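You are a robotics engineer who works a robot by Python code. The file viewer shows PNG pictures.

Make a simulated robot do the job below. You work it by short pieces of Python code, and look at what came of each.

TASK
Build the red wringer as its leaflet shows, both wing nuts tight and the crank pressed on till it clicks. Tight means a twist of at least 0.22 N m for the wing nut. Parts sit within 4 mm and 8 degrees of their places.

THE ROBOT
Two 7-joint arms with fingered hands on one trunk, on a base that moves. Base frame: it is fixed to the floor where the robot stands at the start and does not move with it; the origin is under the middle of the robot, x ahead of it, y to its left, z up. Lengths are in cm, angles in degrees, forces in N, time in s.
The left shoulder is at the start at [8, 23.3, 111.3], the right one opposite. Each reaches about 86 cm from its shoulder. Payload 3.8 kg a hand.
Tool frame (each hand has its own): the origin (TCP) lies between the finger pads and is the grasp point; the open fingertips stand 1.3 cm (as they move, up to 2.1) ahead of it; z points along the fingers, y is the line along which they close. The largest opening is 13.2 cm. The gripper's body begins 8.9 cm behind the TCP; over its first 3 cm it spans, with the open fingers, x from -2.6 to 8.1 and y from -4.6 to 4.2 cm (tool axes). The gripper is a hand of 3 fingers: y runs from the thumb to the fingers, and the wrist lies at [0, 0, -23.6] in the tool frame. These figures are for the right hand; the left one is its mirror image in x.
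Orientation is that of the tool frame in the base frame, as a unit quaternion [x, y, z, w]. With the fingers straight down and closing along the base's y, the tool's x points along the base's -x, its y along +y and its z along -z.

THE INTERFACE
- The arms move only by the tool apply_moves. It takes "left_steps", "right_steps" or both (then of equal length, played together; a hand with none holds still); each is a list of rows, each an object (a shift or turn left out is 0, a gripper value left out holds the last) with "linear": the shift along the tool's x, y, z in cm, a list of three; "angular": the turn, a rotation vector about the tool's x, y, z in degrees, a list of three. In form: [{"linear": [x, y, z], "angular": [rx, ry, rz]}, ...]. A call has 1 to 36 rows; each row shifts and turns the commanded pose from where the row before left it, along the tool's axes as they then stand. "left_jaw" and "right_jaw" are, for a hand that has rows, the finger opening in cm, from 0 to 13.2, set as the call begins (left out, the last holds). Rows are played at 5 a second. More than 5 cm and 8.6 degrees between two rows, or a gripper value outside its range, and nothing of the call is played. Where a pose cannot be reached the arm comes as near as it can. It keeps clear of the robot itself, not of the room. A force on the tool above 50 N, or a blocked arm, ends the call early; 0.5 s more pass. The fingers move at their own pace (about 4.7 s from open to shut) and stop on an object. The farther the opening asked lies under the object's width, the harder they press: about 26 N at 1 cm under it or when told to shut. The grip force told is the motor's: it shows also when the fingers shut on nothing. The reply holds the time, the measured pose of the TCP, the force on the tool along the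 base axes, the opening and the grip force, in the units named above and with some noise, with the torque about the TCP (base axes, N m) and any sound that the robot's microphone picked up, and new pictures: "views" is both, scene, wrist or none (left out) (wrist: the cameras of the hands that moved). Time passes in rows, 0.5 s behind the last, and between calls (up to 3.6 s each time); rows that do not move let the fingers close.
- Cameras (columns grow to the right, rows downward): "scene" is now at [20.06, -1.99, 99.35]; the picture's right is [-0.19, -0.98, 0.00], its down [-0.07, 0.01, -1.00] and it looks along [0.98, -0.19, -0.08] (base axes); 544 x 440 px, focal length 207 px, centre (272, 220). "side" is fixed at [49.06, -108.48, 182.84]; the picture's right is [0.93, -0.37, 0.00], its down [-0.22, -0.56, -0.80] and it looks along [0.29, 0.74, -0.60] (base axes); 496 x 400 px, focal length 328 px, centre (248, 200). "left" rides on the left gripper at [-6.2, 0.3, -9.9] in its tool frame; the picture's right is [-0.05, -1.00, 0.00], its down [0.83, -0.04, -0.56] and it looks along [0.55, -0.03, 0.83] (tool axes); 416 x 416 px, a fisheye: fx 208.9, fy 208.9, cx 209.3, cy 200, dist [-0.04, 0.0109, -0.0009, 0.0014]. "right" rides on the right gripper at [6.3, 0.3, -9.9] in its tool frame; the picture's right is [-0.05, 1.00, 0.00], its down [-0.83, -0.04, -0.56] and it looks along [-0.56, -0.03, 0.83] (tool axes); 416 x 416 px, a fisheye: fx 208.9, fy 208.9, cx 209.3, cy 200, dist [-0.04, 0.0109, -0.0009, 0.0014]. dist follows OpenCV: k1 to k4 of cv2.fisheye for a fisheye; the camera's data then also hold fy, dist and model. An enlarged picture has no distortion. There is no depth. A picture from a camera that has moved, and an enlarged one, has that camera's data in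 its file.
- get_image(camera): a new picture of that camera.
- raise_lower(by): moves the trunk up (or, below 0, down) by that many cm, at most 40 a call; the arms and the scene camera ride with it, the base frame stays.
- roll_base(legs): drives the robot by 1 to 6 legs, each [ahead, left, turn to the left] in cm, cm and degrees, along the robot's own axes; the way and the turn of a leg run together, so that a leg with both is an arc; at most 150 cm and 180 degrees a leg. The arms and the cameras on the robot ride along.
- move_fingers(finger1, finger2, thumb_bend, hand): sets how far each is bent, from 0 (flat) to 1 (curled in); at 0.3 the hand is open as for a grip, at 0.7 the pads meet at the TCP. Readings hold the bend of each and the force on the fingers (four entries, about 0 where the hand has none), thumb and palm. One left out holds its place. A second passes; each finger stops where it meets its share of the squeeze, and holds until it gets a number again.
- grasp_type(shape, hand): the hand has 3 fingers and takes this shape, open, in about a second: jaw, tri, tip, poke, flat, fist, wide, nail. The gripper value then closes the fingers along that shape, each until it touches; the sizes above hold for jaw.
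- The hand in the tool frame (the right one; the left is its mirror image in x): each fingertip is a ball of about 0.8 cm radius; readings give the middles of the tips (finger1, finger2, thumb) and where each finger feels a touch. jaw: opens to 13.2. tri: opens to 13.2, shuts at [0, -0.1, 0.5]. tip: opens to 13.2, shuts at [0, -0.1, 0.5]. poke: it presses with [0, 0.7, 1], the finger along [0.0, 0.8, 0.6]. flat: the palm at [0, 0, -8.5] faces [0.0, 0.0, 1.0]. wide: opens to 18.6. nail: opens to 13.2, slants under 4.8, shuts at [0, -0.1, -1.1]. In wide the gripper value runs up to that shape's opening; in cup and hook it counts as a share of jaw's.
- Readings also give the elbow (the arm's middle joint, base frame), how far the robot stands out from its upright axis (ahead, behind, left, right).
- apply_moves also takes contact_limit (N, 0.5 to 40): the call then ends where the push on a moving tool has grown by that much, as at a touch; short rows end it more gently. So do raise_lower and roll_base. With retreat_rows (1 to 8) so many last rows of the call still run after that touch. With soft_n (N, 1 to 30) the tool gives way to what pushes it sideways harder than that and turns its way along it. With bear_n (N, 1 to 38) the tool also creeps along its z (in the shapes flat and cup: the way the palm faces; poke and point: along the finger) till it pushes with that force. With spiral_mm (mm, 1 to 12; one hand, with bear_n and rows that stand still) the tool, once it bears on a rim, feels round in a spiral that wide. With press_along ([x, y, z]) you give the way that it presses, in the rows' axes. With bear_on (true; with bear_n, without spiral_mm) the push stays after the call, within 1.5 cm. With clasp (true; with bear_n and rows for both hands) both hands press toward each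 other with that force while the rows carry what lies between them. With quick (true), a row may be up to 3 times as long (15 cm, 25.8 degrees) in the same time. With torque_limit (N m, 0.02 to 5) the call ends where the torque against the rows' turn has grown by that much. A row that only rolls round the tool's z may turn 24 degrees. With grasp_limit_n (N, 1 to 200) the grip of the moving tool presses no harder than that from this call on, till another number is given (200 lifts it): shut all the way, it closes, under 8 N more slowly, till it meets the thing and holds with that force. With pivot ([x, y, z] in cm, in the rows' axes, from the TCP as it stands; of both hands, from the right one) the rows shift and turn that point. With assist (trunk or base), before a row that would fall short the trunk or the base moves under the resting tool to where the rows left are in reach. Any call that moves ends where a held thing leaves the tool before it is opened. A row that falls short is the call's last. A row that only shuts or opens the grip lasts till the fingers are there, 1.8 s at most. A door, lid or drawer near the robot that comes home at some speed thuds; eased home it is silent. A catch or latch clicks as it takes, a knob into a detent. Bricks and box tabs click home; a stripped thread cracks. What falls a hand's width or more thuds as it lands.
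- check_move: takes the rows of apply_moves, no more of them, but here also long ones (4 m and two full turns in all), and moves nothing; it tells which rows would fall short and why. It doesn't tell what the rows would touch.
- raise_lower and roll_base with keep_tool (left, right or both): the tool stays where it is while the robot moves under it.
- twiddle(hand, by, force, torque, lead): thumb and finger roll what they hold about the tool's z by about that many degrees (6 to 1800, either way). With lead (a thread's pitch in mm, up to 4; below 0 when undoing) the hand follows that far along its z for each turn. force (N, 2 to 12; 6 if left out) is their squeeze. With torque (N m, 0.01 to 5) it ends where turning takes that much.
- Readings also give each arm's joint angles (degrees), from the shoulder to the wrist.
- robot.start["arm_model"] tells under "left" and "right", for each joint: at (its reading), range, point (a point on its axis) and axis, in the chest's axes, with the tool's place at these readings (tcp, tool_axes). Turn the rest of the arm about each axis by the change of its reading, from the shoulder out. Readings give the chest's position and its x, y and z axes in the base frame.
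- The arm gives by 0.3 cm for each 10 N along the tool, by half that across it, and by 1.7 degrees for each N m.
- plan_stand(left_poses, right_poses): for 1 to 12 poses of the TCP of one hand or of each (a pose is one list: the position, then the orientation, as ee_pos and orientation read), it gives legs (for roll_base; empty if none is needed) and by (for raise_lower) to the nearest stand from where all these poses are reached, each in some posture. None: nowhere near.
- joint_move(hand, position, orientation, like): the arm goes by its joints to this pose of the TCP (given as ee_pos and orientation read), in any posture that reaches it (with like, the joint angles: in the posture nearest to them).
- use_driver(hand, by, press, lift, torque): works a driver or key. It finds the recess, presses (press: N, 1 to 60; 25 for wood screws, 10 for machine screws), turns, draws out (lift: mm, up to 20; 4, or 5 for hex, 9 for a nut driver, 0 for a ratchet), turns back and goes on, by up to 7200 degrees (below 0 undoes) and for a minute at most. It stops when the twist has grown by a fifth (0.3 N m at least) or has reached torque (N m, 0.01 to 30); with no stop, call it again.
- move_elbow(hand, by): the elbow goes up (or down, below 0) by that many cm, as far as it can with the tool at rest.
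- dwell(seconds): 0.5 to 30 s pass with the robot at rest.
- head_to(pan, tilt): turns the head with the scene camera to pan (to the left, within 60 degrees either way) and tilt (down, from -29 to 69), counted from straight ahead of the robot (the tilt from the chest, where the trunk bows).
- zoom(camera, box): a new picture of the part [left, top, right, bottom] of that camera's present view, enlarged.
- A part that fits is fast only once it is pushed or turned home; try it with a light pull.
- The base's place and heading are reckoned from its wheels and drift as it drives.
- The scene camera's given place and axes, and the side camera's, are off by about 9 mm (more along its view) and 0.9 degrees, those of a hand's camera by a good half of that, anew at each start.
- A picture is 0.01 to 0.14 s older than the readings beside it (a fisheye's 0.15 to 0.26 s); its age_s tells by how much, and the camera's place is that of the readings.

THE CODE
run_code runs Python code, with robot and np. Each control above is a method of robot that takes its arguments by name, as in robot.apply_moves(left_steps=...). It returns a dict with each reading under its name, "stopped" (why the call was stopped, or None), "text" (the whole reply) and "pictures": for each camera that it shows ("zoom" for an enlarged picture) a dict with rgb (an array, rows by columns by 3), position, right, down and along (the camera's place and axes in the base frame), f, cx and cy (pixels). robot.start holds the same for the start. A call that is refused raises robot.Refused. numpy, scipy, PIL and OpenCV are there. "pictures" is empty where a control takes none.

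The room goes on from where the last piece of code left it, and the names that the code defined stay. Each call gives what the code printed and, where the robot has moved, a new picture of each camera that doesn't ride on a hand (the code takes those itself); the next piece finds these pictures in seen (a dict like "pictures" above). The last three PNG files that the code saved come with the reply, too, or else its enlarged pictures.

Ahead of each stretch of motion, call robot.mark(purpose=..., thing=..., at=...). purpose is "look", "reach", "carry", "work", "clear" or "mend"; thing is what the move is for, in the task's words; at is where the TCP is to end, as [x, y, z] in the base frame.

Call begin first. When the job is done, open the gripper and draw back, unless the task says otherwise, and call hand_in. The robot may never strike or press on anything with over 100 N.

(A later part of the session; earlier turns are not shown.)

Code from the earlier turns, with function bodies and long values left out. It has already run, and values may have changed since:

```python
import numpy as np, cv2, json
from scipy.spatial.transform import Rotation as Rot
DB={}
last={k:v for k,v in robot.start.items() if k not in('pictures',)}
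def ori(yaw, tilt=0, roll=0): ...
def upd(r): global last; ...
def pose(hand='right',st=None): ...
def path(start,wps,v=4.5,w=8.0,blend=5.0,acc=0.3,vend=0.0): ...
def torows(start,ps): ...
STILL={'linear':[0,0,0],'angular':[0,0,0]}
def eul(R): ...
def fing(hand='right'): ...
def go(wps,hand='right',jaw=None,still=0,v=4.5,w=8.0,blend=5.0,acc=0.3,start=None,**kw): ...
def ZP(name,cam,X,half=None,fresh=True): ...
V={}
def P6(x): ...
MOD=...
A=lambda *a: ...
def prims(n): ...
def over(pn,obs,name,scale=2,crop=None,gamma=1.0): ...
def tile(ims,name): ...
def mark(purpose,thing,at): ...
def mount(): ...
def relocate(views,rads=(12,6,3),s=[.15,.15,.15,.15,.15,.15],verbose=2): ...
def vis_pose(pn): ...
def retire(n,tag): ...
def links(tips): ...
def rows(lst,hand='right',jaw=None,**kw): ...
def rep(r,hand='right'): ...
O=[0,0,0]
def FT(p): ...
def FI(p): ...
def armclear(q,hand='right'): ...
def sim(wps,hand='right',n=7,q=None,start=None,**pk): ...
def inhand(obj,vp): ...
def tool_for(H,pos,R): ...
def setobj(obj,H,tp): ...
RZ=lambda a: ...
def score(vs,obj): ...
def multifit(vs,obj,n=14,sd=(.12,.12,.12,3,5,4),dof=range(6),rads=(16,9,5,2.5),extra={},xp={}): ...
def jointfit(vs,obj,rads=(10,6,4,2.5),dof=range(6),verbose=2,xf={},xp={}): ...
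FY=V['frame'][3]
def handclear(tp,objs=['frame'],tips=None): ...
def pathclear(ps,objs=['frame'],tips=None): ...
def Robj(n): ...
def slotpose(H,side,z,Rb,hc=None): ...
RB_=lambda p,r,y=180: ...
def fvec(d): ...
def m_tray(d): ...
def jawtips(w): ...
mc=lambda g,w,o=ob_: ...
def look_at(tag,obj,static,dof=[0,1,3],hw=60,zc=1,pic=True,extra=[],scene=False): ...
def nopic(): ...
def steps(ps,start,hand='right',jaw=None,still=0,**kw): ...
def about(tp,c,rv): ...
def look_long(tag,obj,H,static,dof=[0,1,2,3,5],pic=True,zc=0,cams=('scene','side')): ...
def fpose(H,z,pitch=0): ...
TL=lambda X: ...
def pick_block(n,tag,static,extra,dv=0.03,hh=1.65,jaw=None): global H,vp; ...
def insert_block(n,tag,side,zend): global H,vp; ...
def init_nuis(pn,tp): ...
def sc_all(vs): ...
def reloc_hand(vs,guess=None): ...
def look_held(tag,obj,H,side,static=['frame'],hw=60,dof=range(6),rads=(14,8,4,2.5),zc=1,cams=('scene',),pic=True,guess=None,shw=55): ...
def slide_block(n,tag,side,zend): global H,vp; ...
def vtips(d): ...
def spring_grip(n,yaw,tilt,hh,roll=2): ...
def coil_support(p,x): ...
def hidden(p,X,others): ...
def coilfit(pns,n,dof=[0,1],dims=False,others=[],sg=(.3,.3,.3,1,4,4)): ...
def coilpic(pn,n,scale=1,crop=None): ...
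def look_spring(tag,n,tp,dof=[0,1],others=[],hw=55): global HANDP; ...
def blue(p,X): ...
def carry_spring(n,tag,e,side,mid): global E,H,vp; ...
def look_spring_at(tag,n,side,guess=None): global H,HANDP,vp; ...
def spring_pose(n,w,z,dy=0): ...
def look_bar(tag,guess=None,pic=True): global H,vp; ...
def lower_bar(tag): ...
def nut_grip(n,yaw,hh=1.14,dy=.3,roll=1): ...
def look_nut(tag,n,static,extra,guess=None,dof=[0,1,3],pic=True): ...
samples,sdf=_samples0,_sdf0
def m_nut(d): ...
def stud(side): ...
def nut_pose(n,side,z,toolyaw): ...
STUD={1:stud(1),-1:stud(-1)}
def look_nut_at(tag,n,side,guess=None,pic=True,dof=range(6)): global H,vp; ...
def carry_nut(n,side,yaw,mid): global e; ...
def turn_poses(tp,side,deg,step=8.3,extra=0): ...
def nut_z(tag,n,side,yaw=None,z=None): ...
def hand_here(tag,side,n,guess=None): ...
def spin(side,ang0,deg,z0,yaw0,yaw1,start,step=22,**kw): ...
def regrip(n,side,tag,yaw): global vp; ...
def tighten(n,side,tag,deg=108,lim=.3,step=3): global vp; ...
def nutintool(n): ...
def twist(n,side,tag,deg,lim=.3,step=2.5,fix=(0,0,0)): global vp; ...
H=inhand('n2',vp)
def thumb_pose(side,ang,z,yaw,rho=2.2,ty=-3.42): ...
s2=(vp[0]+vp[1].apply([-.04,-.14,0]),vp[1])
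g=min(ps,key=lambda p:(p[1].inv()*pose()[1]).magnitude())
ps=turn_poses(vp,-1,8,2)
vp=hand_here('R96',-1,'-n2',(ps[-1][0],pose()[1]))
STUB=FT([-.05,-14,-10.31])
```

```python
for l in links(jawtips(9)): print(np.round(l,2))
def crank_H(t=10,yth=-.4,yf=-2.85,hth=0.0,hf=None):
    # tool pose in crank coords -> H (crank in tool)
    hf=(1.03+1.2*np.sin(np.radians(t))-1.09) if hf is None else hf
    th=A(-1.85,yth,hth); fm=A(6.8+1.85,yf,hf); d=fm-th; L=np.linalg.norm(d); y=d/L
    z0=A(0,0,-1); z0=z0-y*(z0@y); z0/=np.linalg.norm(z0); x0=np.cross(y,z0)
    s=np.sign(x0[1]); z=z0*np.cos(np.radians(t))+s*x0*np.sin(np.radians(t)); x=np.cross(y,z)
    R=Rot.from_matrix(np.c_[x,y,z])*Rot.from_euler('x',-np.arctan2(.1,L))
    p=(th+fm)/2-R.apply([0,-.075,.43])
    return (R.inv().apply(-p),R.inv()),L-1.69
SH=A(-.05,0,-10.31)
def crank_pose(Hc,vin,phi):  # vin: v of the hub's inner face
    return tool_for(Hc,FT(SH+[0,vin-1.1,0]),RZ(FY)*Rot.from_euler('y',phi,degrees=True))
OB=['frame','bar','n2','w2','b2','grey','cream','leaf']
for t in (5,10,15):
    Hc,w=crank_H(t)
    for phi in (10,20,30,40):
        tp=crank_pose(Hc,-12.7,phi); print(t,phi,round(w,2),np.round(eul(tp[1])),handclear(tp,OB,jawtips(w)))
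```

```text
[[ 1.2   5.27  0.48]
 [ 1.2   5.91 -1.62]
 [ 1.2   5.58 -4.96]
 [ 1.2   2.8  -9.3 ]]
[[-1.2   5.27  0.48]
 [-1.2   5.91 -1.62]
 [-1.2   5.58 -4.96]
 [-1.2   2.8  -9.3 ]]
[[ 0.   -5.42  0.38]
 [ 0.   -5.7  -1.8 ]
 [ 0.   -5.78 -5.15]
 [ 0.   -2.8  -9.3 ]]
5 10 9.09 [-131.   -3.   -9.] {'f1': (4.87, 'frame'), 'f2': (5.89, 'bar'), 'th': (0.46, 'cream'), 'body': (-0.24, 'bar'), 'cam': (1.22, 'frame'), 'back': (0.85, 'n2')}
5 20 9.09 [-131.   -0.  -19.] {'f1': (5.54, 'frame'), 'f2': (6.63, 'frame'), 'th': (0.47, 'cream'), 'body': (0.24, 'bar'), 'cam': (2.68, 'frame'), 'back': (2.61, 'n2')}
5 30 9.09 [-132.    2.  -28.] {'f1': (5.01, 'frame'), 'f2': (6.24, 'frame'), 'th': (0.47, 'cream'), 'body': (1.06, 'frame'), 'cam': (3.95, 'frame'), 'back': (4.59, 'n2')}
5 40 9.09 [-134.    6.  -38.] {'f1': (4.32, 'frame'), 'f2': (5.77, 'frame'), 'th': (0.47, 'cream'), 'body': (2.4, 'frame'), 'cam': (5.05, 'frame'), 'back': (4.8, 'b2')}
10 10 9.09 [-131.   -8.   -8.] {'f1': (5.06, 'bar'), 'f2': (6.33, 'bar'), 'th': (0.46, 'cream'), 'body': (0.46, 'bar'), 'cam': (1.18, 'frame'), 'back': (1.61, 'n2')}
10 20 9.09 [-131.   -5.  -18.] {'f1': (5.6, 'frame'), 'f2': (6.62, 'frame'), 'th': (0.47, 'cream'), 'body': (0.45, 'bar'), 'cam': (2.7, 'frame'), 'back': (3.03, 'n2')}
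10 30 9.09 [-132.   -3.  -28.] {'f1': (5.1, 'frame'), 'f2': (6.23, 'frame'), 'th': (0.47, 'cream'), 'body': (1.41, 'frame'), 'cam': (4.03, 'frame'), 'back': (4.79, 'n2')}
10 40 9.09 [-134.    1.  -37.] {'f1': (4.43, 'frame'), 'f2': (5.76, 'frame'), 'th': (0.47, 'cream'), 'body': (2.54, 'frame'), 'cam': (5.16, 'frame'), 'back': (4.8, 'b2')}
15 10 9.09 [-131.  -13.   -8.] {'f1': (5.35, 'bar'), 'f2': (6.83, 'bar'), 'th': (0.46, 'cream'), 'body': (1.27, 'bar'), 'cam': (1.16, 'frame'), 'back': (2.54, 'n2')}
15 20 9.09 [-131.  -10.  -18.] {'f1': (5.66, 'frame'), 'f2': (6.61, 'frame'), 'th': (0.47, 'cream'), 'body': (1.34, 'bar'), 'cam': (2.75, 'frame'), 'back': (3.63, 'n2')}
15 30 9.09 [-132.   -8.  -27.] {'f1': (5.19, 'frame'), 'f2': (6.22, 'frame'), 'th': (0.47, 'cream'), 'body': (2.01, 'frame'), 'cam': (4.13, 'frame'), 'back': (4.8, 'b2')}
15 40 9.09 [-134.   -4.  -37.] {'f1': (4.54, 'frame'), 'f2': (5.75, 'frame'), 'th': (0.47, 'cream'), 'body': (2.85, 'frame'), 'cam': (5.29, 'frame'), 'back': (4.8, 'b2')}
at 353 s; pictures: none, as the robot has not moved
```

```python
Hc,wc=crank_H(8)
Rk,tk=P6(V['crank']); GK=tool_for(Hc,tk,RZ(V['crank'][3])); print(GK[0],eul(GK[1]),wc)
print(handclear(GK,['junk','rim'],jawtips(10.6)),handclear(GK,['tray'],jawtips(10.6)),handclear(GK,['crank'],jawtips(10.6)))
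hov=(GK[0]+[0,0,3],GK[1])
WP=[(vp[0]+[0,0,5],vp[1],2.5),(A(56,-22,113),ori(42),8),(hov[0]+[0,1,8],GK[1],5),hov]
pathclear(path(vp,WP,v=2,w=4),['frame','leaf','bar']); q=sim(WP+[GK],start=vp,n=3)
for phi in (20,25,30,35):
    E=crank_pose(Hc,-12.7,phi); E0=crank_pose(Hc,-16.5,phi)
    sim([(GK[0]+[0,0,7],GK[1],3),(A(55,-28,99),ori(140),8),(E0[0]+fvec([0,-4,1]),E0[1],3),E0,E],q=q,start=GK,n=2); print(phi,handclear(E,OB,jawtips(wc)))
print([j['range'] for j in robot.start['arm_model']['right']['joints']] if 'joints' in robot.start['arm_model']['right'] else robot.start['arm_model']['right'].keys())
tile([over('K1',['crank','junk'],None,1.2,gamma=.8),over('K2',['crank','junk'],None,1.3,gamma=.8)],'a.png')
```

```text
[ 59.56  -40.612  88.011] [53.197 -8.001  1.095] 9.092576253029058
{'f1': (6.67, 'junk'), 'f2': (4.37, 'junk'), 'th': (1.92, 'junk'), 'body': (8.82, 'junk'), 'cam': (9.0, 'junk'), 'back': (4.8, 'junk')} {'f1': 0.58, 'f2': 0.25, 'th': 0.28, 'body': 9.0, 'cam': 9.0, 'back': 4.8} {'f1': 0.98, 'f2': 0.43, 'th': 0.69, 'body': 7.72, 'cam': 8.85, 'back': 4.8}
{'f1': (0.91, 'bar'), 'f2': (0.92, 'bar'), 'th': (1.08, 'frame'), 'body': (9.0, 'bar'), 'cam': (9.0, 'bar'), 'back': (4.8, 'bar')}
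4 [132 102 -96 123 -61  98 122] el [ 44. -46. 131.] err 0.0 clear 9.0
9 [ 120  122 -108  117  -78   94   82] el [ 37. -52. 126.] err 0.0 clear 9.0
14 [ 109  116 -128  110  -85   67   73] el [ 39. -51. 126.] err 0.0 clear 9.0
13 [ 121  123 -114  134  -81   80    1] el [ 36. -52. 126.] err 0.0 clear 9.0
26 [ 121   92 -121  125  -62   55  -73] el [ 49. -42. 130.] err 0.0 clear 9.0
20 {'f1': (5.57, 'frame'), 'f2': (6.63, 'frame'), 'th': (0.47, 'cream'), 'body': (0.12, 'bar'), 'cam': (2.68, 'frame'), 'back': (2.83, 'n2')}
13 [ 121  123 -114  133  -80   79    0] el [ 36. -52. 125.] err 0.0 clear 9.0
26 [ 120   92 -123  122  -55   55  -81] el [ 49. -42. 130.] err 0.0 clear 9.0
25 {'f1': (5.34, 'frame'), 'f2': (6.44, 'frame'), 'th': (0.47, 'cream'), 'body': (0.82, 'frame'), 'cam': (3.37, 'frame'), 'back': (3.76, 'n2')}
13 [ 121  123 -114  133  -80   80    3] el [ 36. -52. 125.] err 0.0 clear 9.0
27 [ 120   91 -126  118  -47   55  -88] el [ 49. -41. 130.] err 0.0 clear 9.0
30 {'f1': (5.06, 'frame'), 'f2': (6.24, 'frame'), 'th': (0.47, 'cream'), 'body': (1.23, 'frame'), 'cam': (4.01, 'frame'), 'back': (4.69, 'n2')}
13 [ 121  124 -115  132  -80   79    2] el [ 36. -52. 125.] err 0.0 clear 9.0
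27 [ 119   89 -128  115  -40   56  -95] el [ 50. -41. 130.] err 0.0 clear 9.0
35 {'f1': (4.74, 'frame'), 'f2': (6.01, 'frame'), 'th': (0.47, 'cream'), 'body': (1.83, 'frame'), 'cam': (4.58, 'frame'), 'back': (4.8, 'b2')}
dict_keys(['at', 'range', 'point', 'axis', 'slides', 'tcp', 'tool_axes'])
Traceback (most recent call last):
  File "code142", line 11, in <module>
    tile([over('K1',['crank','junk'],None,1.2,gamma=.8),over('K2',['crank','junk'],None,1.3,gamma=.8)],'a.png')
          ~~~~^^^^^^^^^^^^^^^^^^^^^^^^^^^^^^^^^^^^^^^^^
  File "code18", line 150, in over
    m=match(p,n,[x.lstrip('-') for x in obs],3,-1)
  File "code18", line 91, in match
    R,t=camRT(p); Ro,to=P6(V[n]); pr=prims(n); Pl,Tl,M=samples(pr,Ro.T@(t-to)); X=Pl@Ro.T+to
                                                       ~~~~~~~^^^^^^^^^^^^^^^^
  File "code18", line 74, in samples
    return np.concatenate(Ps),np.concatenate(Ts),np.concatenate(Ms)
           ~~~~~~~~~~~~~~^^^^
ValueError: need at least one array to concatenate
at 353 s; pictures: none, as the robot has not moved
```

```python
mark('clear','wing nut',vp[0]+[0,0,2.3])
WP=[(vp[0]+[0,0,5.5],vp[1],2.2),(A(56,-22,113),ori(42),8),(hov[0]+[0,1,8],GK[1],5),hov]
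P=path(vp,WP,v=4.2,acc=.18); print([np.round(p[0]-vp[0],1) for p in P[:3]],len(P))
r=upd(robot.apply_moves(right_steps=[STILL]+torows(vp,P[:2]),right_jaw=2.6)); rep(r)
mark('reach','crank',GK[0])
r=steps(P[2:],P[1],jaw=10.8,still=3); fing()
retire('n2','seat')
def look_crank(tag,guess,dof=[0,1,3],pic=True):
    R,t=P6(V['crank']); ZP(tag+'h','right',t,55); ZP(tag+'g','right',t+R@A(6.8,-3.5,0),70,False); ZP(tag+'w','right',t+R@A(3.4,-2,0),115,False)
    s=reloc_hand({tag+k:['crank'] for k in 'hgw'},guess); p=vis_pose(tag)
    print('score',round(s),'vis-read',p[0]-pose()[0],eul(p[1]),'\n tips',((p[0]+p[1].apply(last['right_fingertips'])-t)@R).ravel())
    tile([over(tag+k,['crank'],None,1,gamma=.8) for k in 'hgw'],'a.png') if pic else nopic()
    return p
vp=look_crank('R97',hov)
```

```text
[array([0. , 0. , 0.7]), array([0. , 0. , 2.2]), array([ 0. , -0.2,  4.3])] 17
t=354.0 pos=[ 54.71  -6.53 112.03] ytr=[33.5  0.2  0.2] F=[0.9, 0.0, 1.4] T=[0.03, 0.0, -0.02] w=2.45 gf=0.0 q=[131  82 -96 119 -59  87 143] el=[ 50. -36. 136.]
t=357.8 pos=[ 59.45 -40.55  91.1 ] ytr=[52.9 -8.   1.3] F=[0.0, 0.8, 0.1] T=[-0.02, 0.0, -0.03] w=10.75 gf=0.1 q=[ 108  119 -121  112  -84   74   72] el=[ 38. -51. 126.]
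   > left_mean force: [-0.05, -0.19, -0.06]
   > right_mean force: [-0.04, 0.18, -0.17]
   tips [[1.21, 6.16, 0.53], [-1.23, 6.12, 0.6], [-0.04, -6.27, 0.33]] bend [0.37, 0.38, 0.38] ff [0.0, 0.0, 0.1, 0.1, 0.1, 0.1]
Traceback (most recent call last):
  File "code143", line 14, in <module>
    vp=look_crank('R97',hov)
  File "code143", line 10, in look_crank
    s=reloc_hand({tag+k:['crank'] for k in 'hgw'},guess); p=vis_pose(tag)
                                                            ~~~~~~~~^^^^^
  File "code30", line 2, in vis_pose
    R,t=camRT(DB[pn]); Rm,tm=mount(); Rt=R@Rm.T; return t-Rt@tm,Rot.from_matrix(Rt)
              ~~^^^^
KeyError: 'R97'
at 358 s; pictures: scene, side, 939_zoom.png, 940_zoom.png, 941_zoom.png
```

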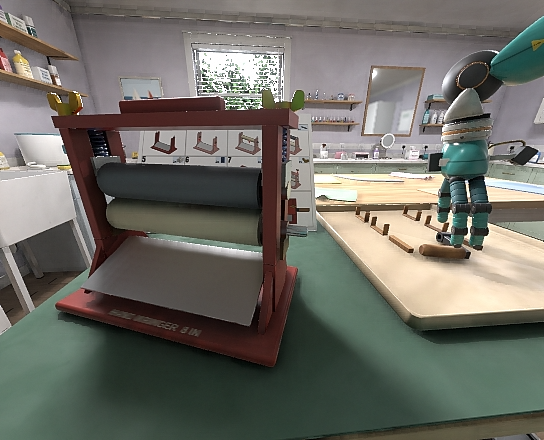

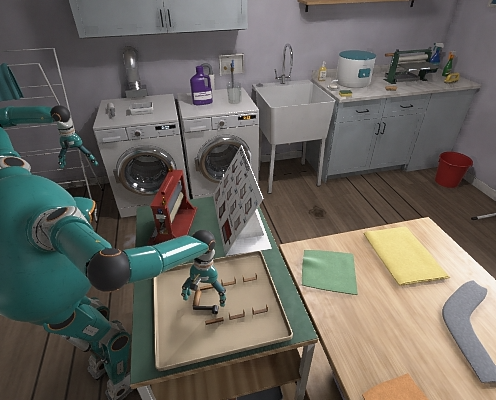

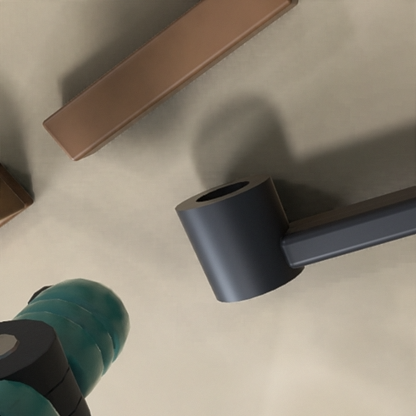

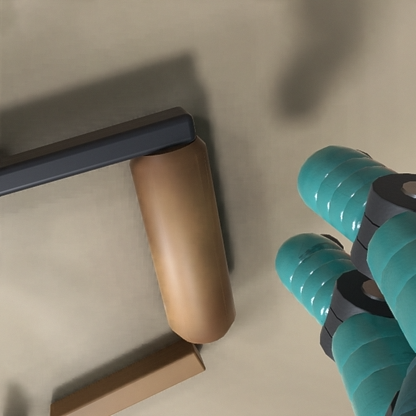

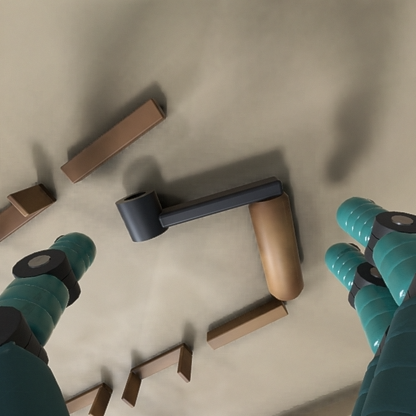

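```python
vp=vis_pose('R97h'); R,t=P6(V['crank']); print(vp[0]-pose()[0],eul(vp[1]),((vp[0]+vp[1].apply(last['right_fingertips'])-t)@R).ravel())
tile([over('R97'+k,['crank'],None,1.3,gamma=.8) for k in 'hgw'],'a.png')
```

```text
[-0.122 -0.168 -0.069] [52.796 -7.99   1.285] [ 9.904 -1.73   3.31   9.309 -4.061  2.894 -2.472 -0.036  3.021]
at 358 s; pictures: a.png
```

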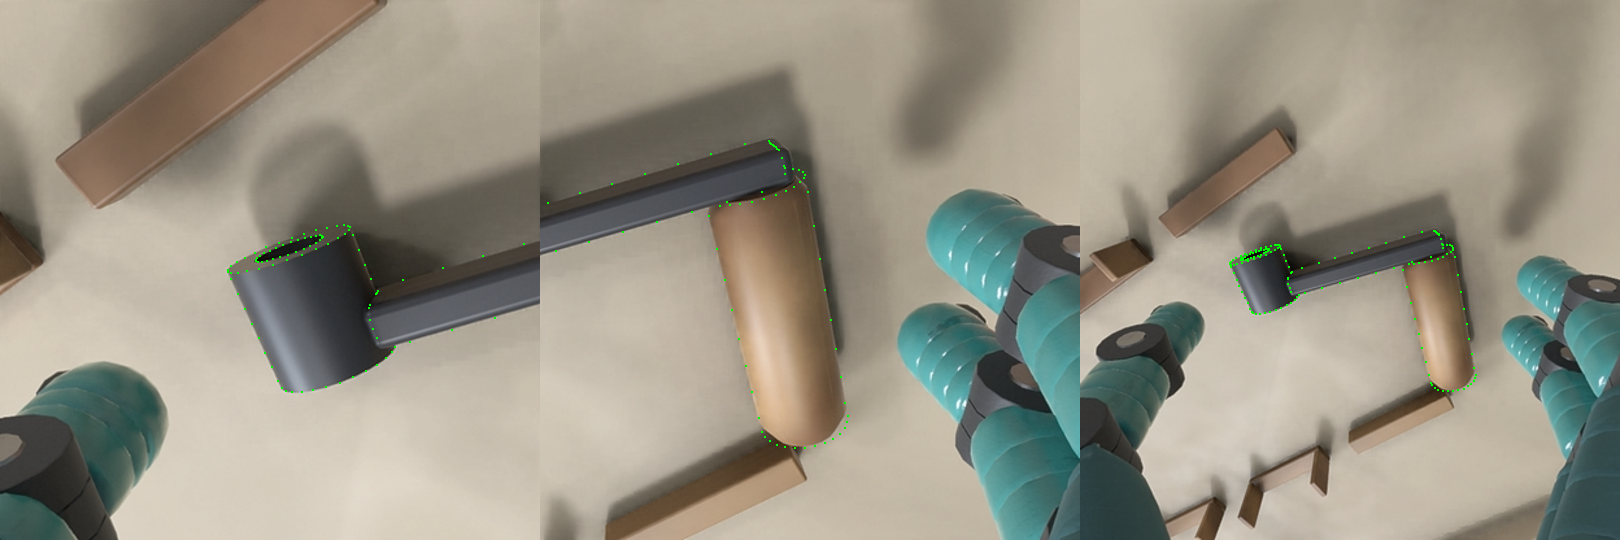

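```python
def m_crank(d):
    rh,lh,ri,arm,rg,lg,aw,at,ay,ch=d   # hub axis y, handle toward -y, arm along +x
    return [('cyl',[0,0,0],1,rh,lh/2,1),('ring',[0,lh/2,0],1,ri),('ring',[0,-lh/2,0],1,ri),('box',[(arm+.7+1)/2,ay,0],[arm+.7-1,at,aw],.15,1),('cyl',[arm,ay-at/2-lg/2,0],1,rg,lg/2-ch,1),('ring',[arm,ay-at/2-lg,0],1,rg-ch)]
MOD['crank']=(m_crank,'d_crank'); V['d_crank']=np.append(V['d_crank'][:9],.4); V['d_crank'][5]=6.5
vs={k:['crank'] for k in('R97h','R97g','R97w','K1','K2')}
jointfit(vs,'crank',(6,4,2.5),[0,1,3],verbose=1,xf={'d_crank':range(10)},xp={'d_crank':(V['d_crank'].copy(),[.03,.03,.03,.03,.03,.2,.03,.03,.03,.1])})
vp=vis_pose('R97h'); print(vp[0]-pose()[0],eul(vp[1]))
GK=tool_for(Hc,V['crank'][:3],RZ(V['crank'][3])); GK=(GK[0]+GK[1].apply([0,.12,0]),GK[1])
mark('reach','crank',GK[0])
r=go([(GK[0]+[0,0,2.0],GK[1],.5),GK],start=vp,v=.5,acc=.5,contact_limit=3,still=2); fing()
def look_crank(tag,guess,pic=True):
    R,t=P6(V['crank']); ZP(tag+'h','right',t,55); ZP(tag+'g','right',t+R@A(6.8,-3.5,0),80,False); ZP(tag+'w','right',t+R@A(3.4,-2,0),130,False)
    s=reloc_hand({tag+k:['crank'] for k in 'hgw'},guess); p=vis_pose(tag+'h')
    print('score',round(s),'vis-read',p[0]-pose()[0],eul(p[1]),'\n tips',((p[0]+p[1].apply(last['right_fingertips'])-t)@R).ravel())
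    ZP(tag+'c','scene',t+R@A(5,-2,0))
    tile([over(tag+k,['crank'],None,1,gamma=.8) for k in 'hgc'],'a.png') if pic else nopic()
    return p
vp=look_crank('R98',GK)
```

```text
edges 661 median px 0.2
  crank [ 62.092 -43.407  87.53  156.372   0.176  -0.12 ] +- [0.01 0.01 0.13]
  d_crank [ 1.087  2.202  0.607  6.802  1.09   6.508  1.388  0.796 -0.492  0.297] +- [0.01 0.01 0.01 0.01 0.01 0.02 0.02 0.01 0.01 0.01]
[-0.079 -0.014 -0.103] [52.811 -8.115  1.14 ]
t=360.0 pos=[ 59.67 -40.34  88.15] ytr=[53.3 -8.2  1.1] F=[-0.3, -0.2, -0.8] T=[0.03, 0.01, 0.0] w=10.75 gf=0.0 q=[ 105  115 -124  111  -85   67   73] el=[ 40. -50. 127.]
   > left_mean force: [-0.3, -0.06, -0.16]
   > right_mean force: [-0.4, -0.05, 0.07]
   tips [[1.21, 6.16, 0.53], [-1.23, 6.12, 0.6], [-0.04, -6.27, 0.33]] bend [0.37, 0.38, 0.38] ff [0.1, 0.0, 0.0, 0.0, 0.0, 0.0]
score 259 vis-read [-0.185 -0.064 -0.139] [53.363 -8.106  1.204] 
 tips [ 9.886 -1.855  0.283  9.315 -4.191 -0.137 -2.507 -0.29   0.009]
at 360 s; pictures: scene, side, a.png
```

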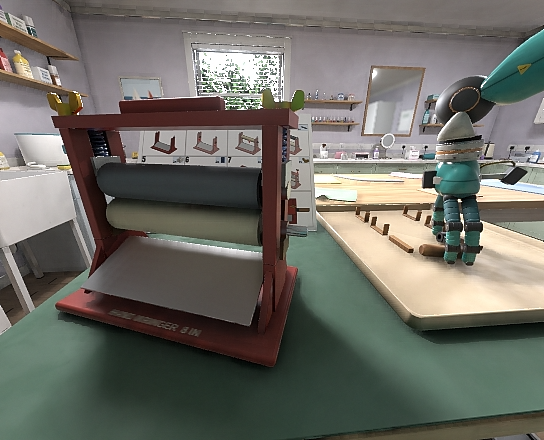

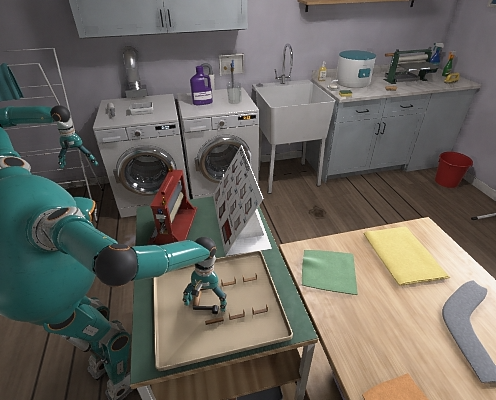

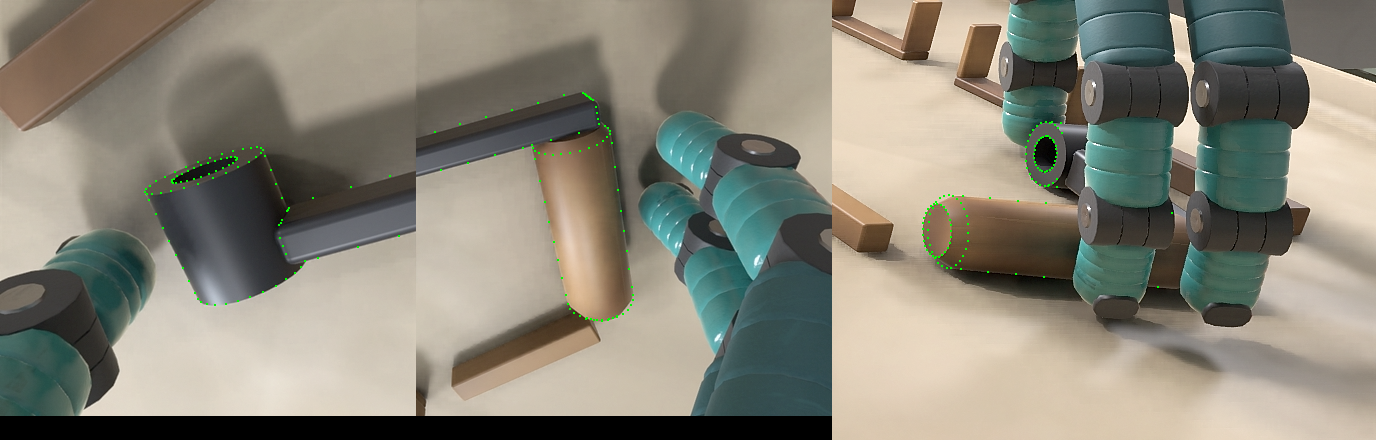

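```python
r=rows([O]*5,jaw=0,grasp_limit_n=7.5); fing()
retire('crank','0')
def held_crank(tag,tp,pic=True):
    global H
    R,t=P6(V['crank']); ZP(tag+'h','right',t,55); ZP(tag+'g','right',t+R@A(6.8,-3.5,0),80,False); ZP(tag+'w','right',t+R@A(3.4,-2,0),130,False)
    init_nuis(tag+'h',tp); old=V['crank'].copy(); multifit({tag+k:['crank'] for k in 'hgw'},'crank',n=6,sd=(.1,.1,.1,2,1,2),rads=(12,6,3))
    R,t=P6(V['crank']); H=inhand('crank',tp); print('moved',V['crank']-old,'\n tips',((tp[0]+tp[1].apply(last['right_fingertips'])-t)@R).ravel())
    ZP(tag+'c','scene',t+R@A(5,-2,0))
    tile([over(tag+k,['crank'],None,1,gamma=.8) for k in 'hgc'],'a.png') if pic else nopic()
held_crank('R99',vp)
```

```text
t=362.4 pos=[ 59.67 -40.33  88.18] ytr=[53.3 -8.2  1.1] F=[0.2, -0.7, 0.8] T=[-0.03, -0.04, 0.04] w=8.35 gf=6.8 q=[ 105  115 -124  111  -85   67   73] el=[ 40. -50. 127.]
   > left_mean force: [-0.07, -0.16, -0.04]
   > right_mean force: [0.17, -0.01, 0.35]
   > right_touch: [[1.04, 3.95, 0.59], [-1.38, 4.62, 0.64], [0.06, -4.87, 0.5]]
   tips [[1.2, 4.58, 0.53], [-1.22, 5.23, 0.53], [-0.02, -5.55, 0.46]] bend [0.47, 0.44, 0.44] ff [3.7, 4.0, 0.1, 0.0, 7.9, 0.0]
score 235 of 321 [ 62.178 -43.539  87.525 155.456   0.632  -0.388]
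moved [ 0.087 -0.132 -0.005 -0.916  0.456 -0.268] 
 tips [ 8.499 -1.462  0.311  8.643 -3.94  -0.032 -1.653 -0.528 -0.11 ]
at 362 s; pictures: scene, side, a.png
```

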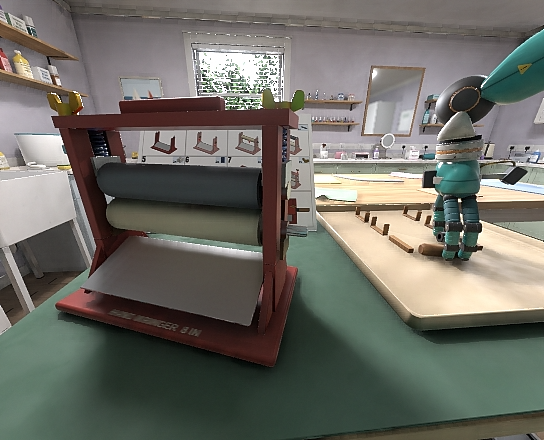

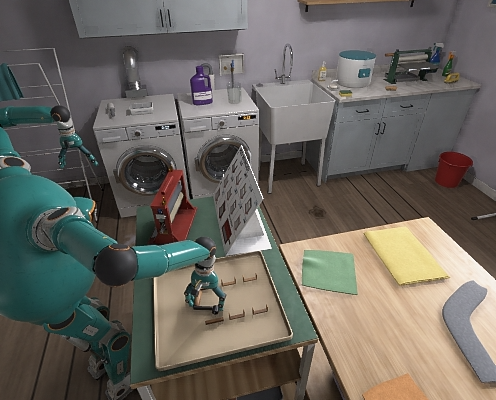

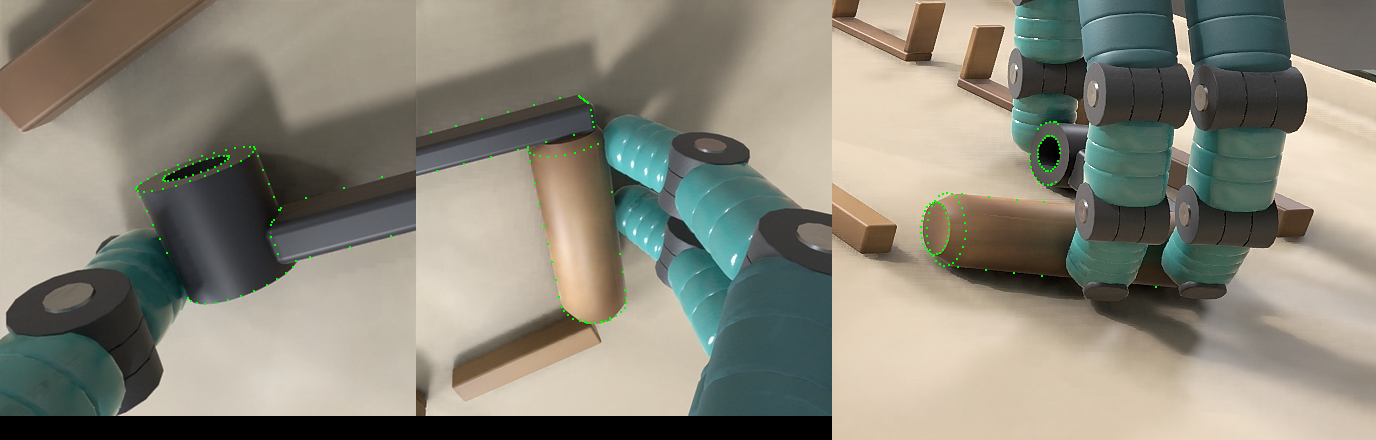

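```python
w0=last['right_grip_width']
r=rows([O]*2,jaw=0,grasp_limit_n=18); fing()
if last['right_grip_width']>w0-.4 and min(np.array(last['right_finger forces'])[[0,1,4]])>2:
    mark('carry','crank',crank_pose(H,-13.2,32)[0])
    e=(vp[0]+[0,0,1.2],vp[1]); r=go([e],start=vp,v=.6,acc=.4); fing(); vp=e; setobj('crank',H,vp)
held_crank('R100',vp)
```

```text
t=363.1 pos=[ 59.66 -40.36  88.2 ] ytr=[53.4 -8.1  1. ] F=[0.5, 0.4, 2.4] T=[-0.11, -0.12, 0.01] w=8.17 gf=18.0 q=[ 105  115 -124  111  -85   67   73] el=[ 40. -50. 127.]
   > left_mean force: [-0.23, 0.03, 0.09]
   > right_mean force: [0.42, -0.14, 1.5]
   > right_touch: [[1.07, 3.94, 0.61], [-1.33, 4.49, 0.54], [0.1, -4.85, 0.64]]
   tips [[1.26, 4.52, 0.55], [-1.12, 5.1, 0.45], [-0.02, -5.55, 0.46]] bend [0.47, 0.44, 0.44] ff [8.9, 8.4, 0.1, 0.0, 17.1, 0.0]
t=364.2 pos=[ 59.5  -40.3   89.36] ytr=[53.3 -8.1  1.1] F=[0.2, 0.2, -2.6] T=[-0.06, -0.01, 0.03] w=7.92 gf=17.6 q=[ 106  117 -122  111  -84   70   72] el=[ 38. -51. 127.]
   > right_touch: [[0.98, 3.9, 0.63], [-1.29, 4.31, 0.54], [0.13, -4.82, 0.58]]
   tips [[1.25, 4.37, 0.62], [-1.2, 4.9, 0.48], [0.04, -5.39, 0.4]] bend [0.48, 0.45, 0.45] ff [8.2, 7.5, 0.0, 0.0, 15.0, 0.0]
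score 236 of 317 [ 62.135 -43.763  88.303 153.968  -2.086  -0.996]
moved [-0.044 -0.223 -0.422 -1.488 -2.718 -0.608] 
 tips [ 8.418 -1.363  0.233  8.486 -3.861 -0.009 -1.4   -0.778  0.443]
at 364 s; pictures: scene, side, a.png
```

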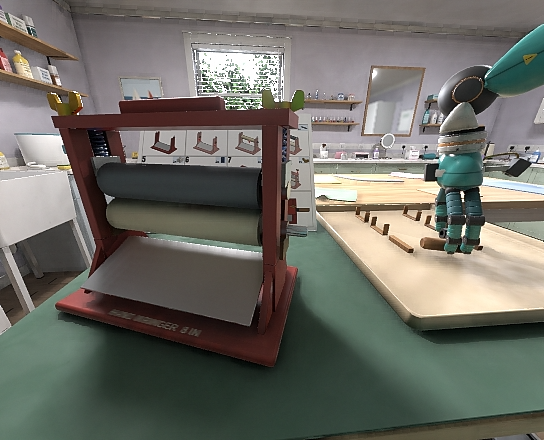

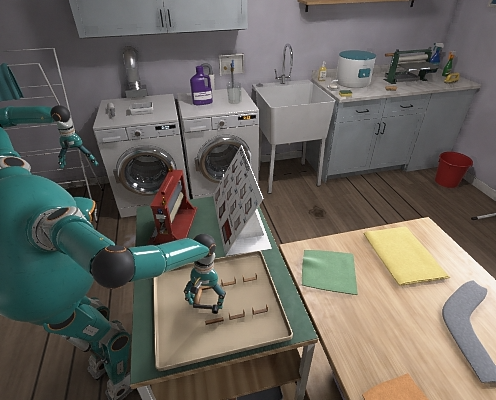

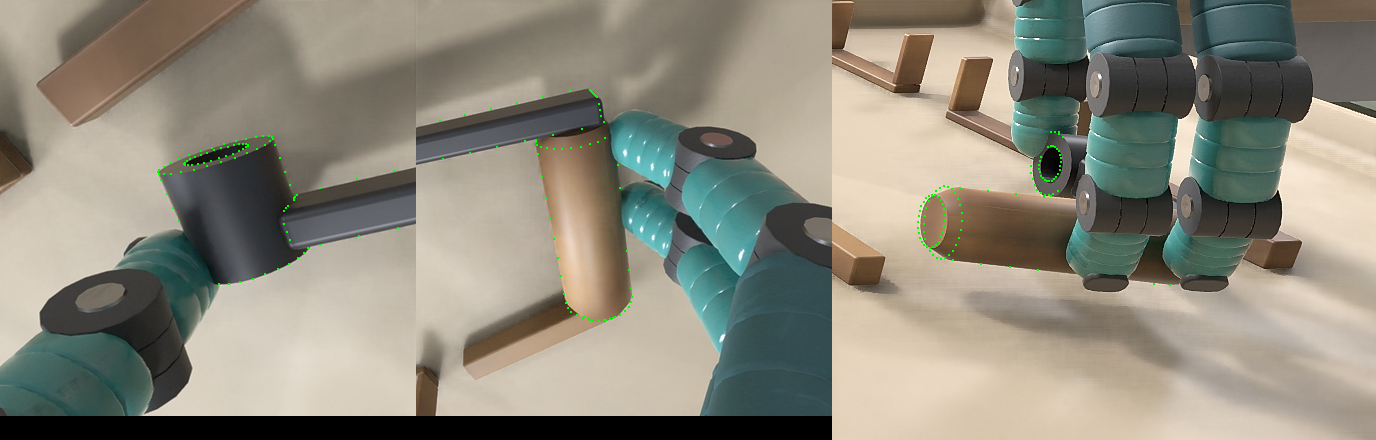

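```python
held_crank('R101',vp); st=DB['R101h']['state']; print({k:st[k] for k in st if k.startswith('right') or k=='time'})
```

```text
score 238 of 319 [ 62.135 -43.763  88.306 153.985  -2.011  -0.999]
moved [ 0.    -0.001  0.003  0.017  0.075 -0.003] 
 tips [ 8.417 -1.366  0.241  8.485 -3.864 -0.001 -1.4   -0.778  0.438]
{'time': 364.2, 'right_ee_pos': [59.5, -40.3, 89.36], 'right_orientation': [-0.448, 0.891, -0.023, -0.067], 'right_force': [0.2, 0.2, -2.6], 'right_torque': [-0.06, -0.01, 0.03], 'right_grip_width': 7.92, 'right_grip_force': 17.6, 'right_shape': 'jaw', 'right_bend': [0.48, 0.45, 0.45], 'right_finger forces': [8.2, 7.5, 0.0, 0.0, 15.0, 0.0], 'right_fingertips': [[1.25, 4.37, 0.62], [-1.2, 4.9, 0.48], [0.04, -5.39, 0.4]], 'right_joint angles': [105.7, 116.6, -122.4, 111.2, -84.4, 69.5, 72.5], 'right_elbow': [38.47, -50.97, 126.58], "right joints allow a turn about the tool's z of": [100.0, -240.0], 'right_touch': [[0.98, 3.9, 0.63], [-1.29, 4.31, 0.54], [0.13, -4.82, 0.58]], 'right_mean force': [0.42, -0.14, 1.5]}
at 364 s; pictures: a.png
```

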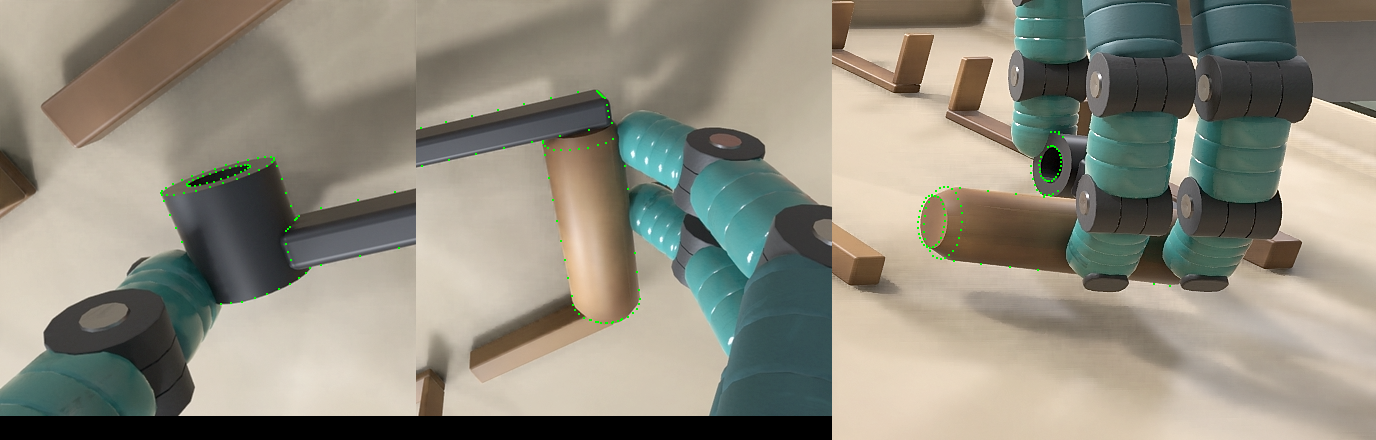

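```python
r=upd(robot.dwell(seconds=1.0)); rep(r); fing(); held_crank('R102',vp)
```

```text
t=365.2 pos=[ 59.5  -40.3   89.34] ytr=[53.3 -8.1  1.1] F=[0.9, -0.1, -1.5] T=[-0.03, -0.03, 0.01] w=7.92 gf=18.2 q=[ 106  116 -122  111  -84   70   72] el=[ 39. -51. 127.]
   > left_mean force: [0.05, 0.0, -0.14]
   > right_mean force: [-0.05, -0.17, -1.28]
   > right_touch: [[0.98, 3.94, 0.62], [-1.34, 4.44, 0.61], [0.14, -4.81, 0.59]]
   tips [[1.25, 4.37, 0.62], [-1.2, 4.9, 0.48], [0.04, -5.39, 0.4]] bend [0.48, 0.45, 0.45] ff [8.3, 7.5, 0.0, 0.1, 15.0, 0.0]
score 235 of 318 [ 62.133 -43.766  88.301 153.939  -2.05   -1.019]
moved [-0.002 -0.003 -0.005 -0.047 -0.039 -0.02 ] 
 tips [ 8.418 -1.363  0.24   8.487 -3.86  -0.003 -1.4   -0.783  0.443]
at 365 s; pictures: scene, side, a.png
```

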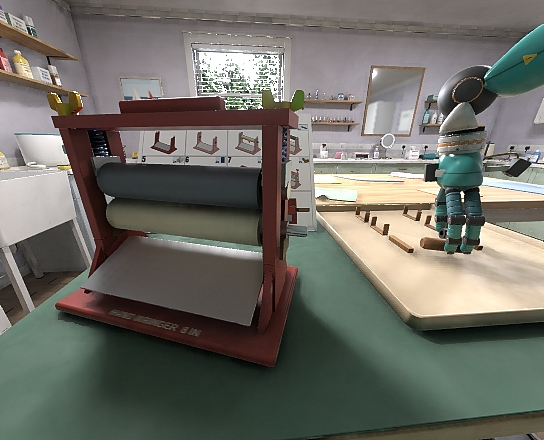

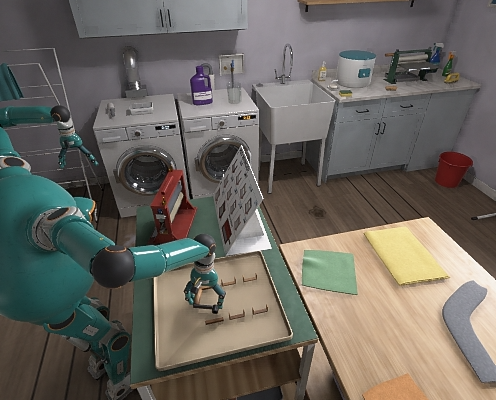

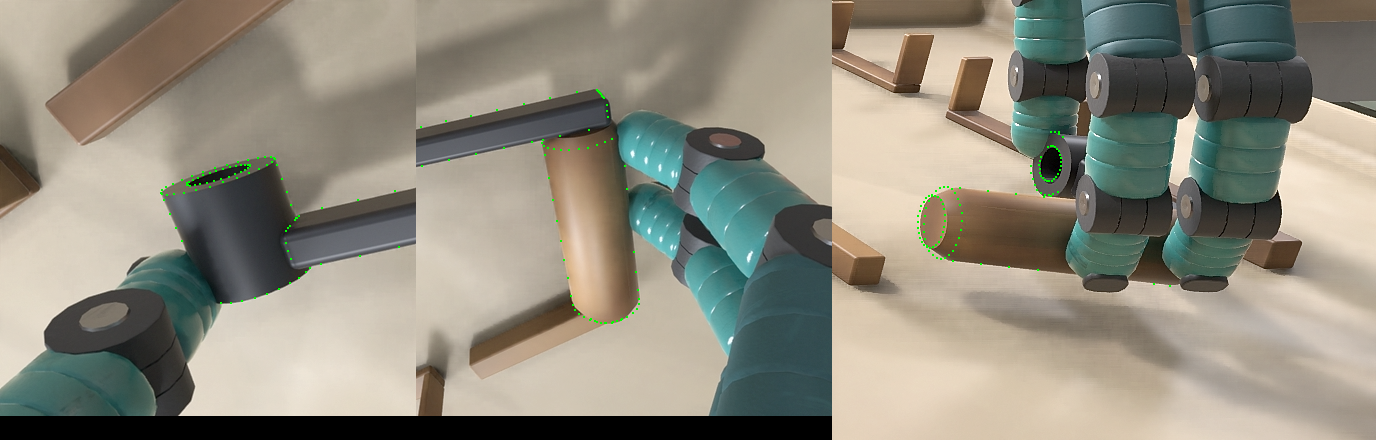

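```python
PHI=30
E=crank_pose(H,-12.7,PHI); print(eul(E[1]),handclear(E,OB))
E0=crank_pose(H,-16.0,PHI)
WP=[(vp[0]+[0,0,4],vp[1],2),(A(55,-30,95.5),ori(150,-5,-5),6),(E0[0]+fvec([0.5,-4,0]),E0[1],2.5),E0]
P=path(vp,WP,v=2,w=4); pathclear(P,OB+['junk','rim']); sim(WP,start=vp,n=2)
def crankclear(tp,objs):
    pts=np.array([(0,y,0,1.09) for y in(-.6,0,.6)]+[(x,-.5,0,.75) for x in range(2,7)]+[(6.8,-y,0,1.09) for y in range(1,8)])
    X=tp[0]+tp[1].apply(H[0]+H[1].apply(pts[:,:3])); d=[]
    for o in objs: R,t=P6(V[o]); d.append((round(float((sdf(prims(o),(X-t)@R)-pts[:,3]).min()),2),o))
    return min(d)
print([crankclear(p,OB+['junk','rim']) for p in P[::4]]); print(len(path(vp,WP,v=3,w=7.5,acc=.2)))
```

```text
[-129.746   -2.632  -30.434] {'f1': (4.5, 'frame'), 'f2': (6.19, 'frame'), 'th': (0.09, 'cream'), 'body': (2.16, 'frame'), 'cam': (4.79, 'frame'), 'back': (4.8, 'b2')}
{'f1': (6.76, 'junk'), 'f2': (4.44, 'junk'), 'th': (2.4, 'cream'), 'body': (4.59, 'bar'), 'cam': (5.57, 'frame'), 'back': (4.8, 'b2')}
13 [ 113  128 -114  136  -89   70   -3] el [ 33. -53. 126.] err 0.0 clear 9.0
26 [ 117   98 -125  120  -48   57  -95] el [ 47. -45. 129.] err 0.0 clear 9.0
[(1.4, 'junk'), (4.91, 'junk'), (6.37, 'junk'), (5.58, 'junk'), (5.5, 'junk'), (6.0, 'junk'), (7.09, 'junk'), (7.3, 'junk'), (7.82, 'junk'), (7.91, 'b2'), (7.09, 'cream'), (5.16, 'cream'), (1.19, 'cream')]
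30
at 365 s; pictures: none, as the robot has not moved
```

```python
mark('carry','crank',crank_pose(H,-13.2,PHI)[0])
r=go(WP,start=vp,v=3,w=7.5,acc=.2,still=3); fing()
def crank_rel():
    R,t=P6(V['crank']); Rc,tc=P6(V['cream']); Rf=RZ(FY).as_matrix()
    ax=Rf.T@R[:,1]; sa=Rf.T@Rc[:,1]; m=Rf.T@(t+1.1*R[:,1]-tc); off=m-sa*(m@sa)
    print('mouth off axis (u,z)',np.round(off[[0,2]],3),'vin',round(m@sa,3),'axis err deg (u,z)',np.round(np.degrees(ax-sa)[[0,2]],2),'phi',round(np.degrees(np.arctan2(-R[2,0],(Rf.T@R[:,0])[0])),1))
def look_stub(tag,guess,pic=True,held=True):
    global H,vp
    st=['frame','bar','cream','grey','b2','w2']
    if held: setobj('crank',H,guess)
    R,t=P6(V['crank']); X=(t+FT(SH+[0,-13.5,0]))/2
    ZP(tag,'right',X,50); ZP(tag+'w','right',X+fvec([1,2,0]),130,False); ZP(tag+'g','right',t+R@A(6.8,-3,0),70,False); ZP(tag+'o','right',FT([0,0,-9]),90,False)
    ZP(tag+'c','scene',X+fvec([1,-.5,-.5])); ZP(tag+'d','scene',FT([0,-11,-7]),110,False); ZP(tag+'s','side',X)
    hv={tag+k:st+['-crank'] for k in('','w','o')}; s0=reloc_hand(hv,guess)
    if held: setobj('crank',H,vis_pose(tag))
    relocate({tag+k:st+['-crank'] for k in 'cd'},(8,5,3),.05,0)
    vs={tag+k:['crank']+['-'+o for o in st] for k in('','g','w','c','d')}; multifit(vs,'crank',n=4,sd=(.07,.07,.07,1,1,1),rads=(10,5,2.5))
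    jointfit({tag+k:['crank']+st for k in('','g','w','o','c','d')},'crank',(4,2.5),verbose=0); vp=vis_pose(tag); H2=inhand('crank',vp); R,t=P6(V['crank'])
    print('hand score',round(s0),'vis-read',vp[0]-pose()[0],'dH',H2[0]-H[0],np.degrees((H2[1]*H[1].inv()).as_rotvec()),'\n tips',((vp[0]+vp[1].apply(last['right_fingertips'])-t)@R).ravel()); H=H2; crank_rel()
    tile([over(tag,['crank']+st,None,1.15,gamma=.7),over(tag+'c',['crank']+st,None,1.1,gamma=.7),over(tag+'s',['crank']+st,None,2.4,(148,100,348,300),gamma=.7)],'a.png') if pic else nopic()
look_stub('R103',E0)
```

```text
t=371.9 pos=[ 53.13 -13.79  95.33] ytr=[-129.7   -3.1  -30.1] F=[-0.1, 0.6, -0.8] T=[0.03, 0.0, -0.02] w=7.91 gf=18.4 q=[ 112  100 -118  121  -49   59  -93] el=[ 47. -45. 128.]
   > left_mean force: [-0.18, -0.08, 0.02]
   > right_mean force: [0.17, 0.06, -0.93]
   > right_touch: [[1.01, 3.88, 0.52], [-1.3, 4.35, 0.67], [0.11, -4.78, 0.55]]
   tips [[1.25, 4.37, 0.62], [-1.2, 4.9, 0.48], [0.04, -5.39, 0.4]] bend [0.48, 0.45, 0.45] ff [8.5, 7.8, 0.0, 0.1, 14.8, 0.0]
score 342 of 475 [ 50.718 -10.49   96.373 -26.802  28.795   0.962]
hand score 536 vis-read [ 0.095 -0.097 -0.224] dH [-0.027 -0.017  0.058] [-0.892  0.308 -0.482] 
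 tips [ 8.435 -1.397  0.157  8.485 -3.896 -0.081 -1.375 -0.76   0.53 ]
mouth off axis (u,z) [0.063 0.01 ] vin -15.996 axis err deg (u,z) [-0.12  0.75] phi 28.8
at 372 s; pictures: scene, side, a.png
```

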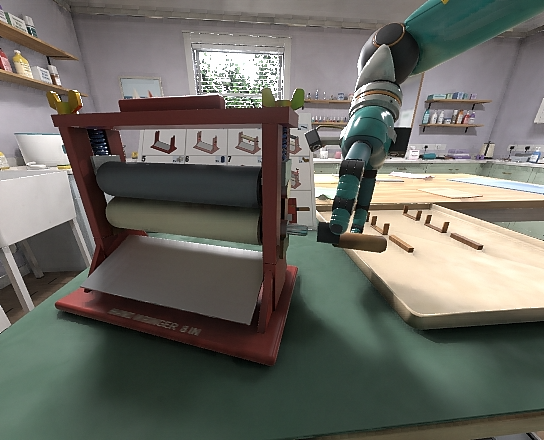

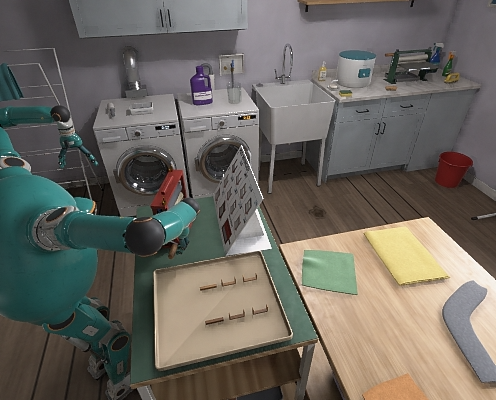

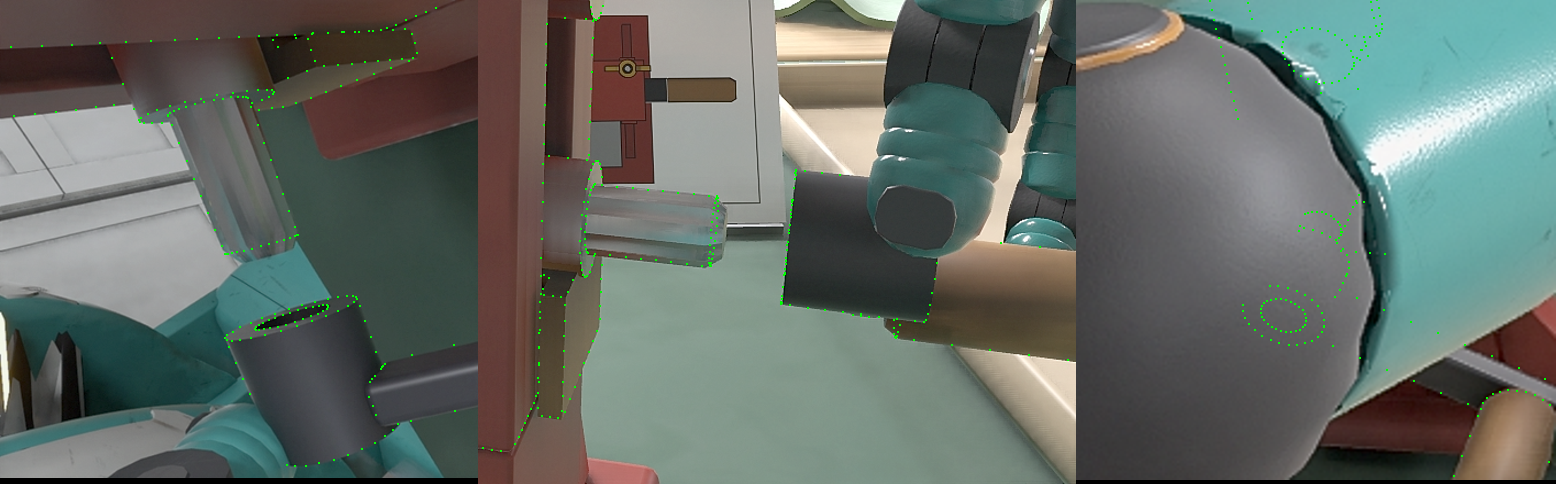

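```python
def crank_pose(Hc,vin,phi):
    Rc,tc=P6(V['cream']); return tool_for(Hc,tc+Rc[:,1]*(vin-1.1),RZ(V['cream'][3])*Rot.from_euler('y',phi,degrees=True))
PHI=28.8
E1=crank_pose(H,-15.15,PHI)
r=go([E1],start=vp,v=.3,acc=.6,still=2,contact_limit=2.5); fing()
look_stub('R104',E1)
```

```text
t=373.3 pos=[ 53.72 -12.86  95.23] ytr=[-130.1   -2.2  -30.1] F=[0.3, 0.4, -0.7] T=[0.03, -0.01, 0.0] w=7.91 gf=18.2 q=[ 112   97 -117  119  -48   59  -92] el=[ 48. -44. 128.]
   > left_mean force: [0.11, -0.19, 0.2]
   > right_mean force: [0.41, 0.12, -0.96]
   > right_touch: [[0.99, 3.97, 0.58], [-1.27, 4.41, 0.64], [0.14, -4.86, 0.6]]
   tips [[1.25, 4.37, 0.62], [-1.2, 4.9, 0.48], [0.04, -5.39, 0.4]] bend [0.48, 0.45, 0.45] ff [8.4, 7.7, 0.1, 0.1, 14.9, 0.0]
score 277 of 457 [ 51.205  -9.781  96.333 -27.914  29.064  -0.403]
hand score 609 vis-read [-0.031 -0.336 -0.123] dH [0.012 0.003 0.011] [ 0.18  -0.006  0.298] 
 tips [ 8.435 -1.37   0.2    8.498 -3.869 -0.037 -1.379 -0.779  0.535]
mouth off axis (u,z) [ 0.161 -0.057] vin -15.133 axis err deg (u,z) [ 0.12 -0.41] phi 29.1
at 373 s; pictures: scene, side, a.png
```

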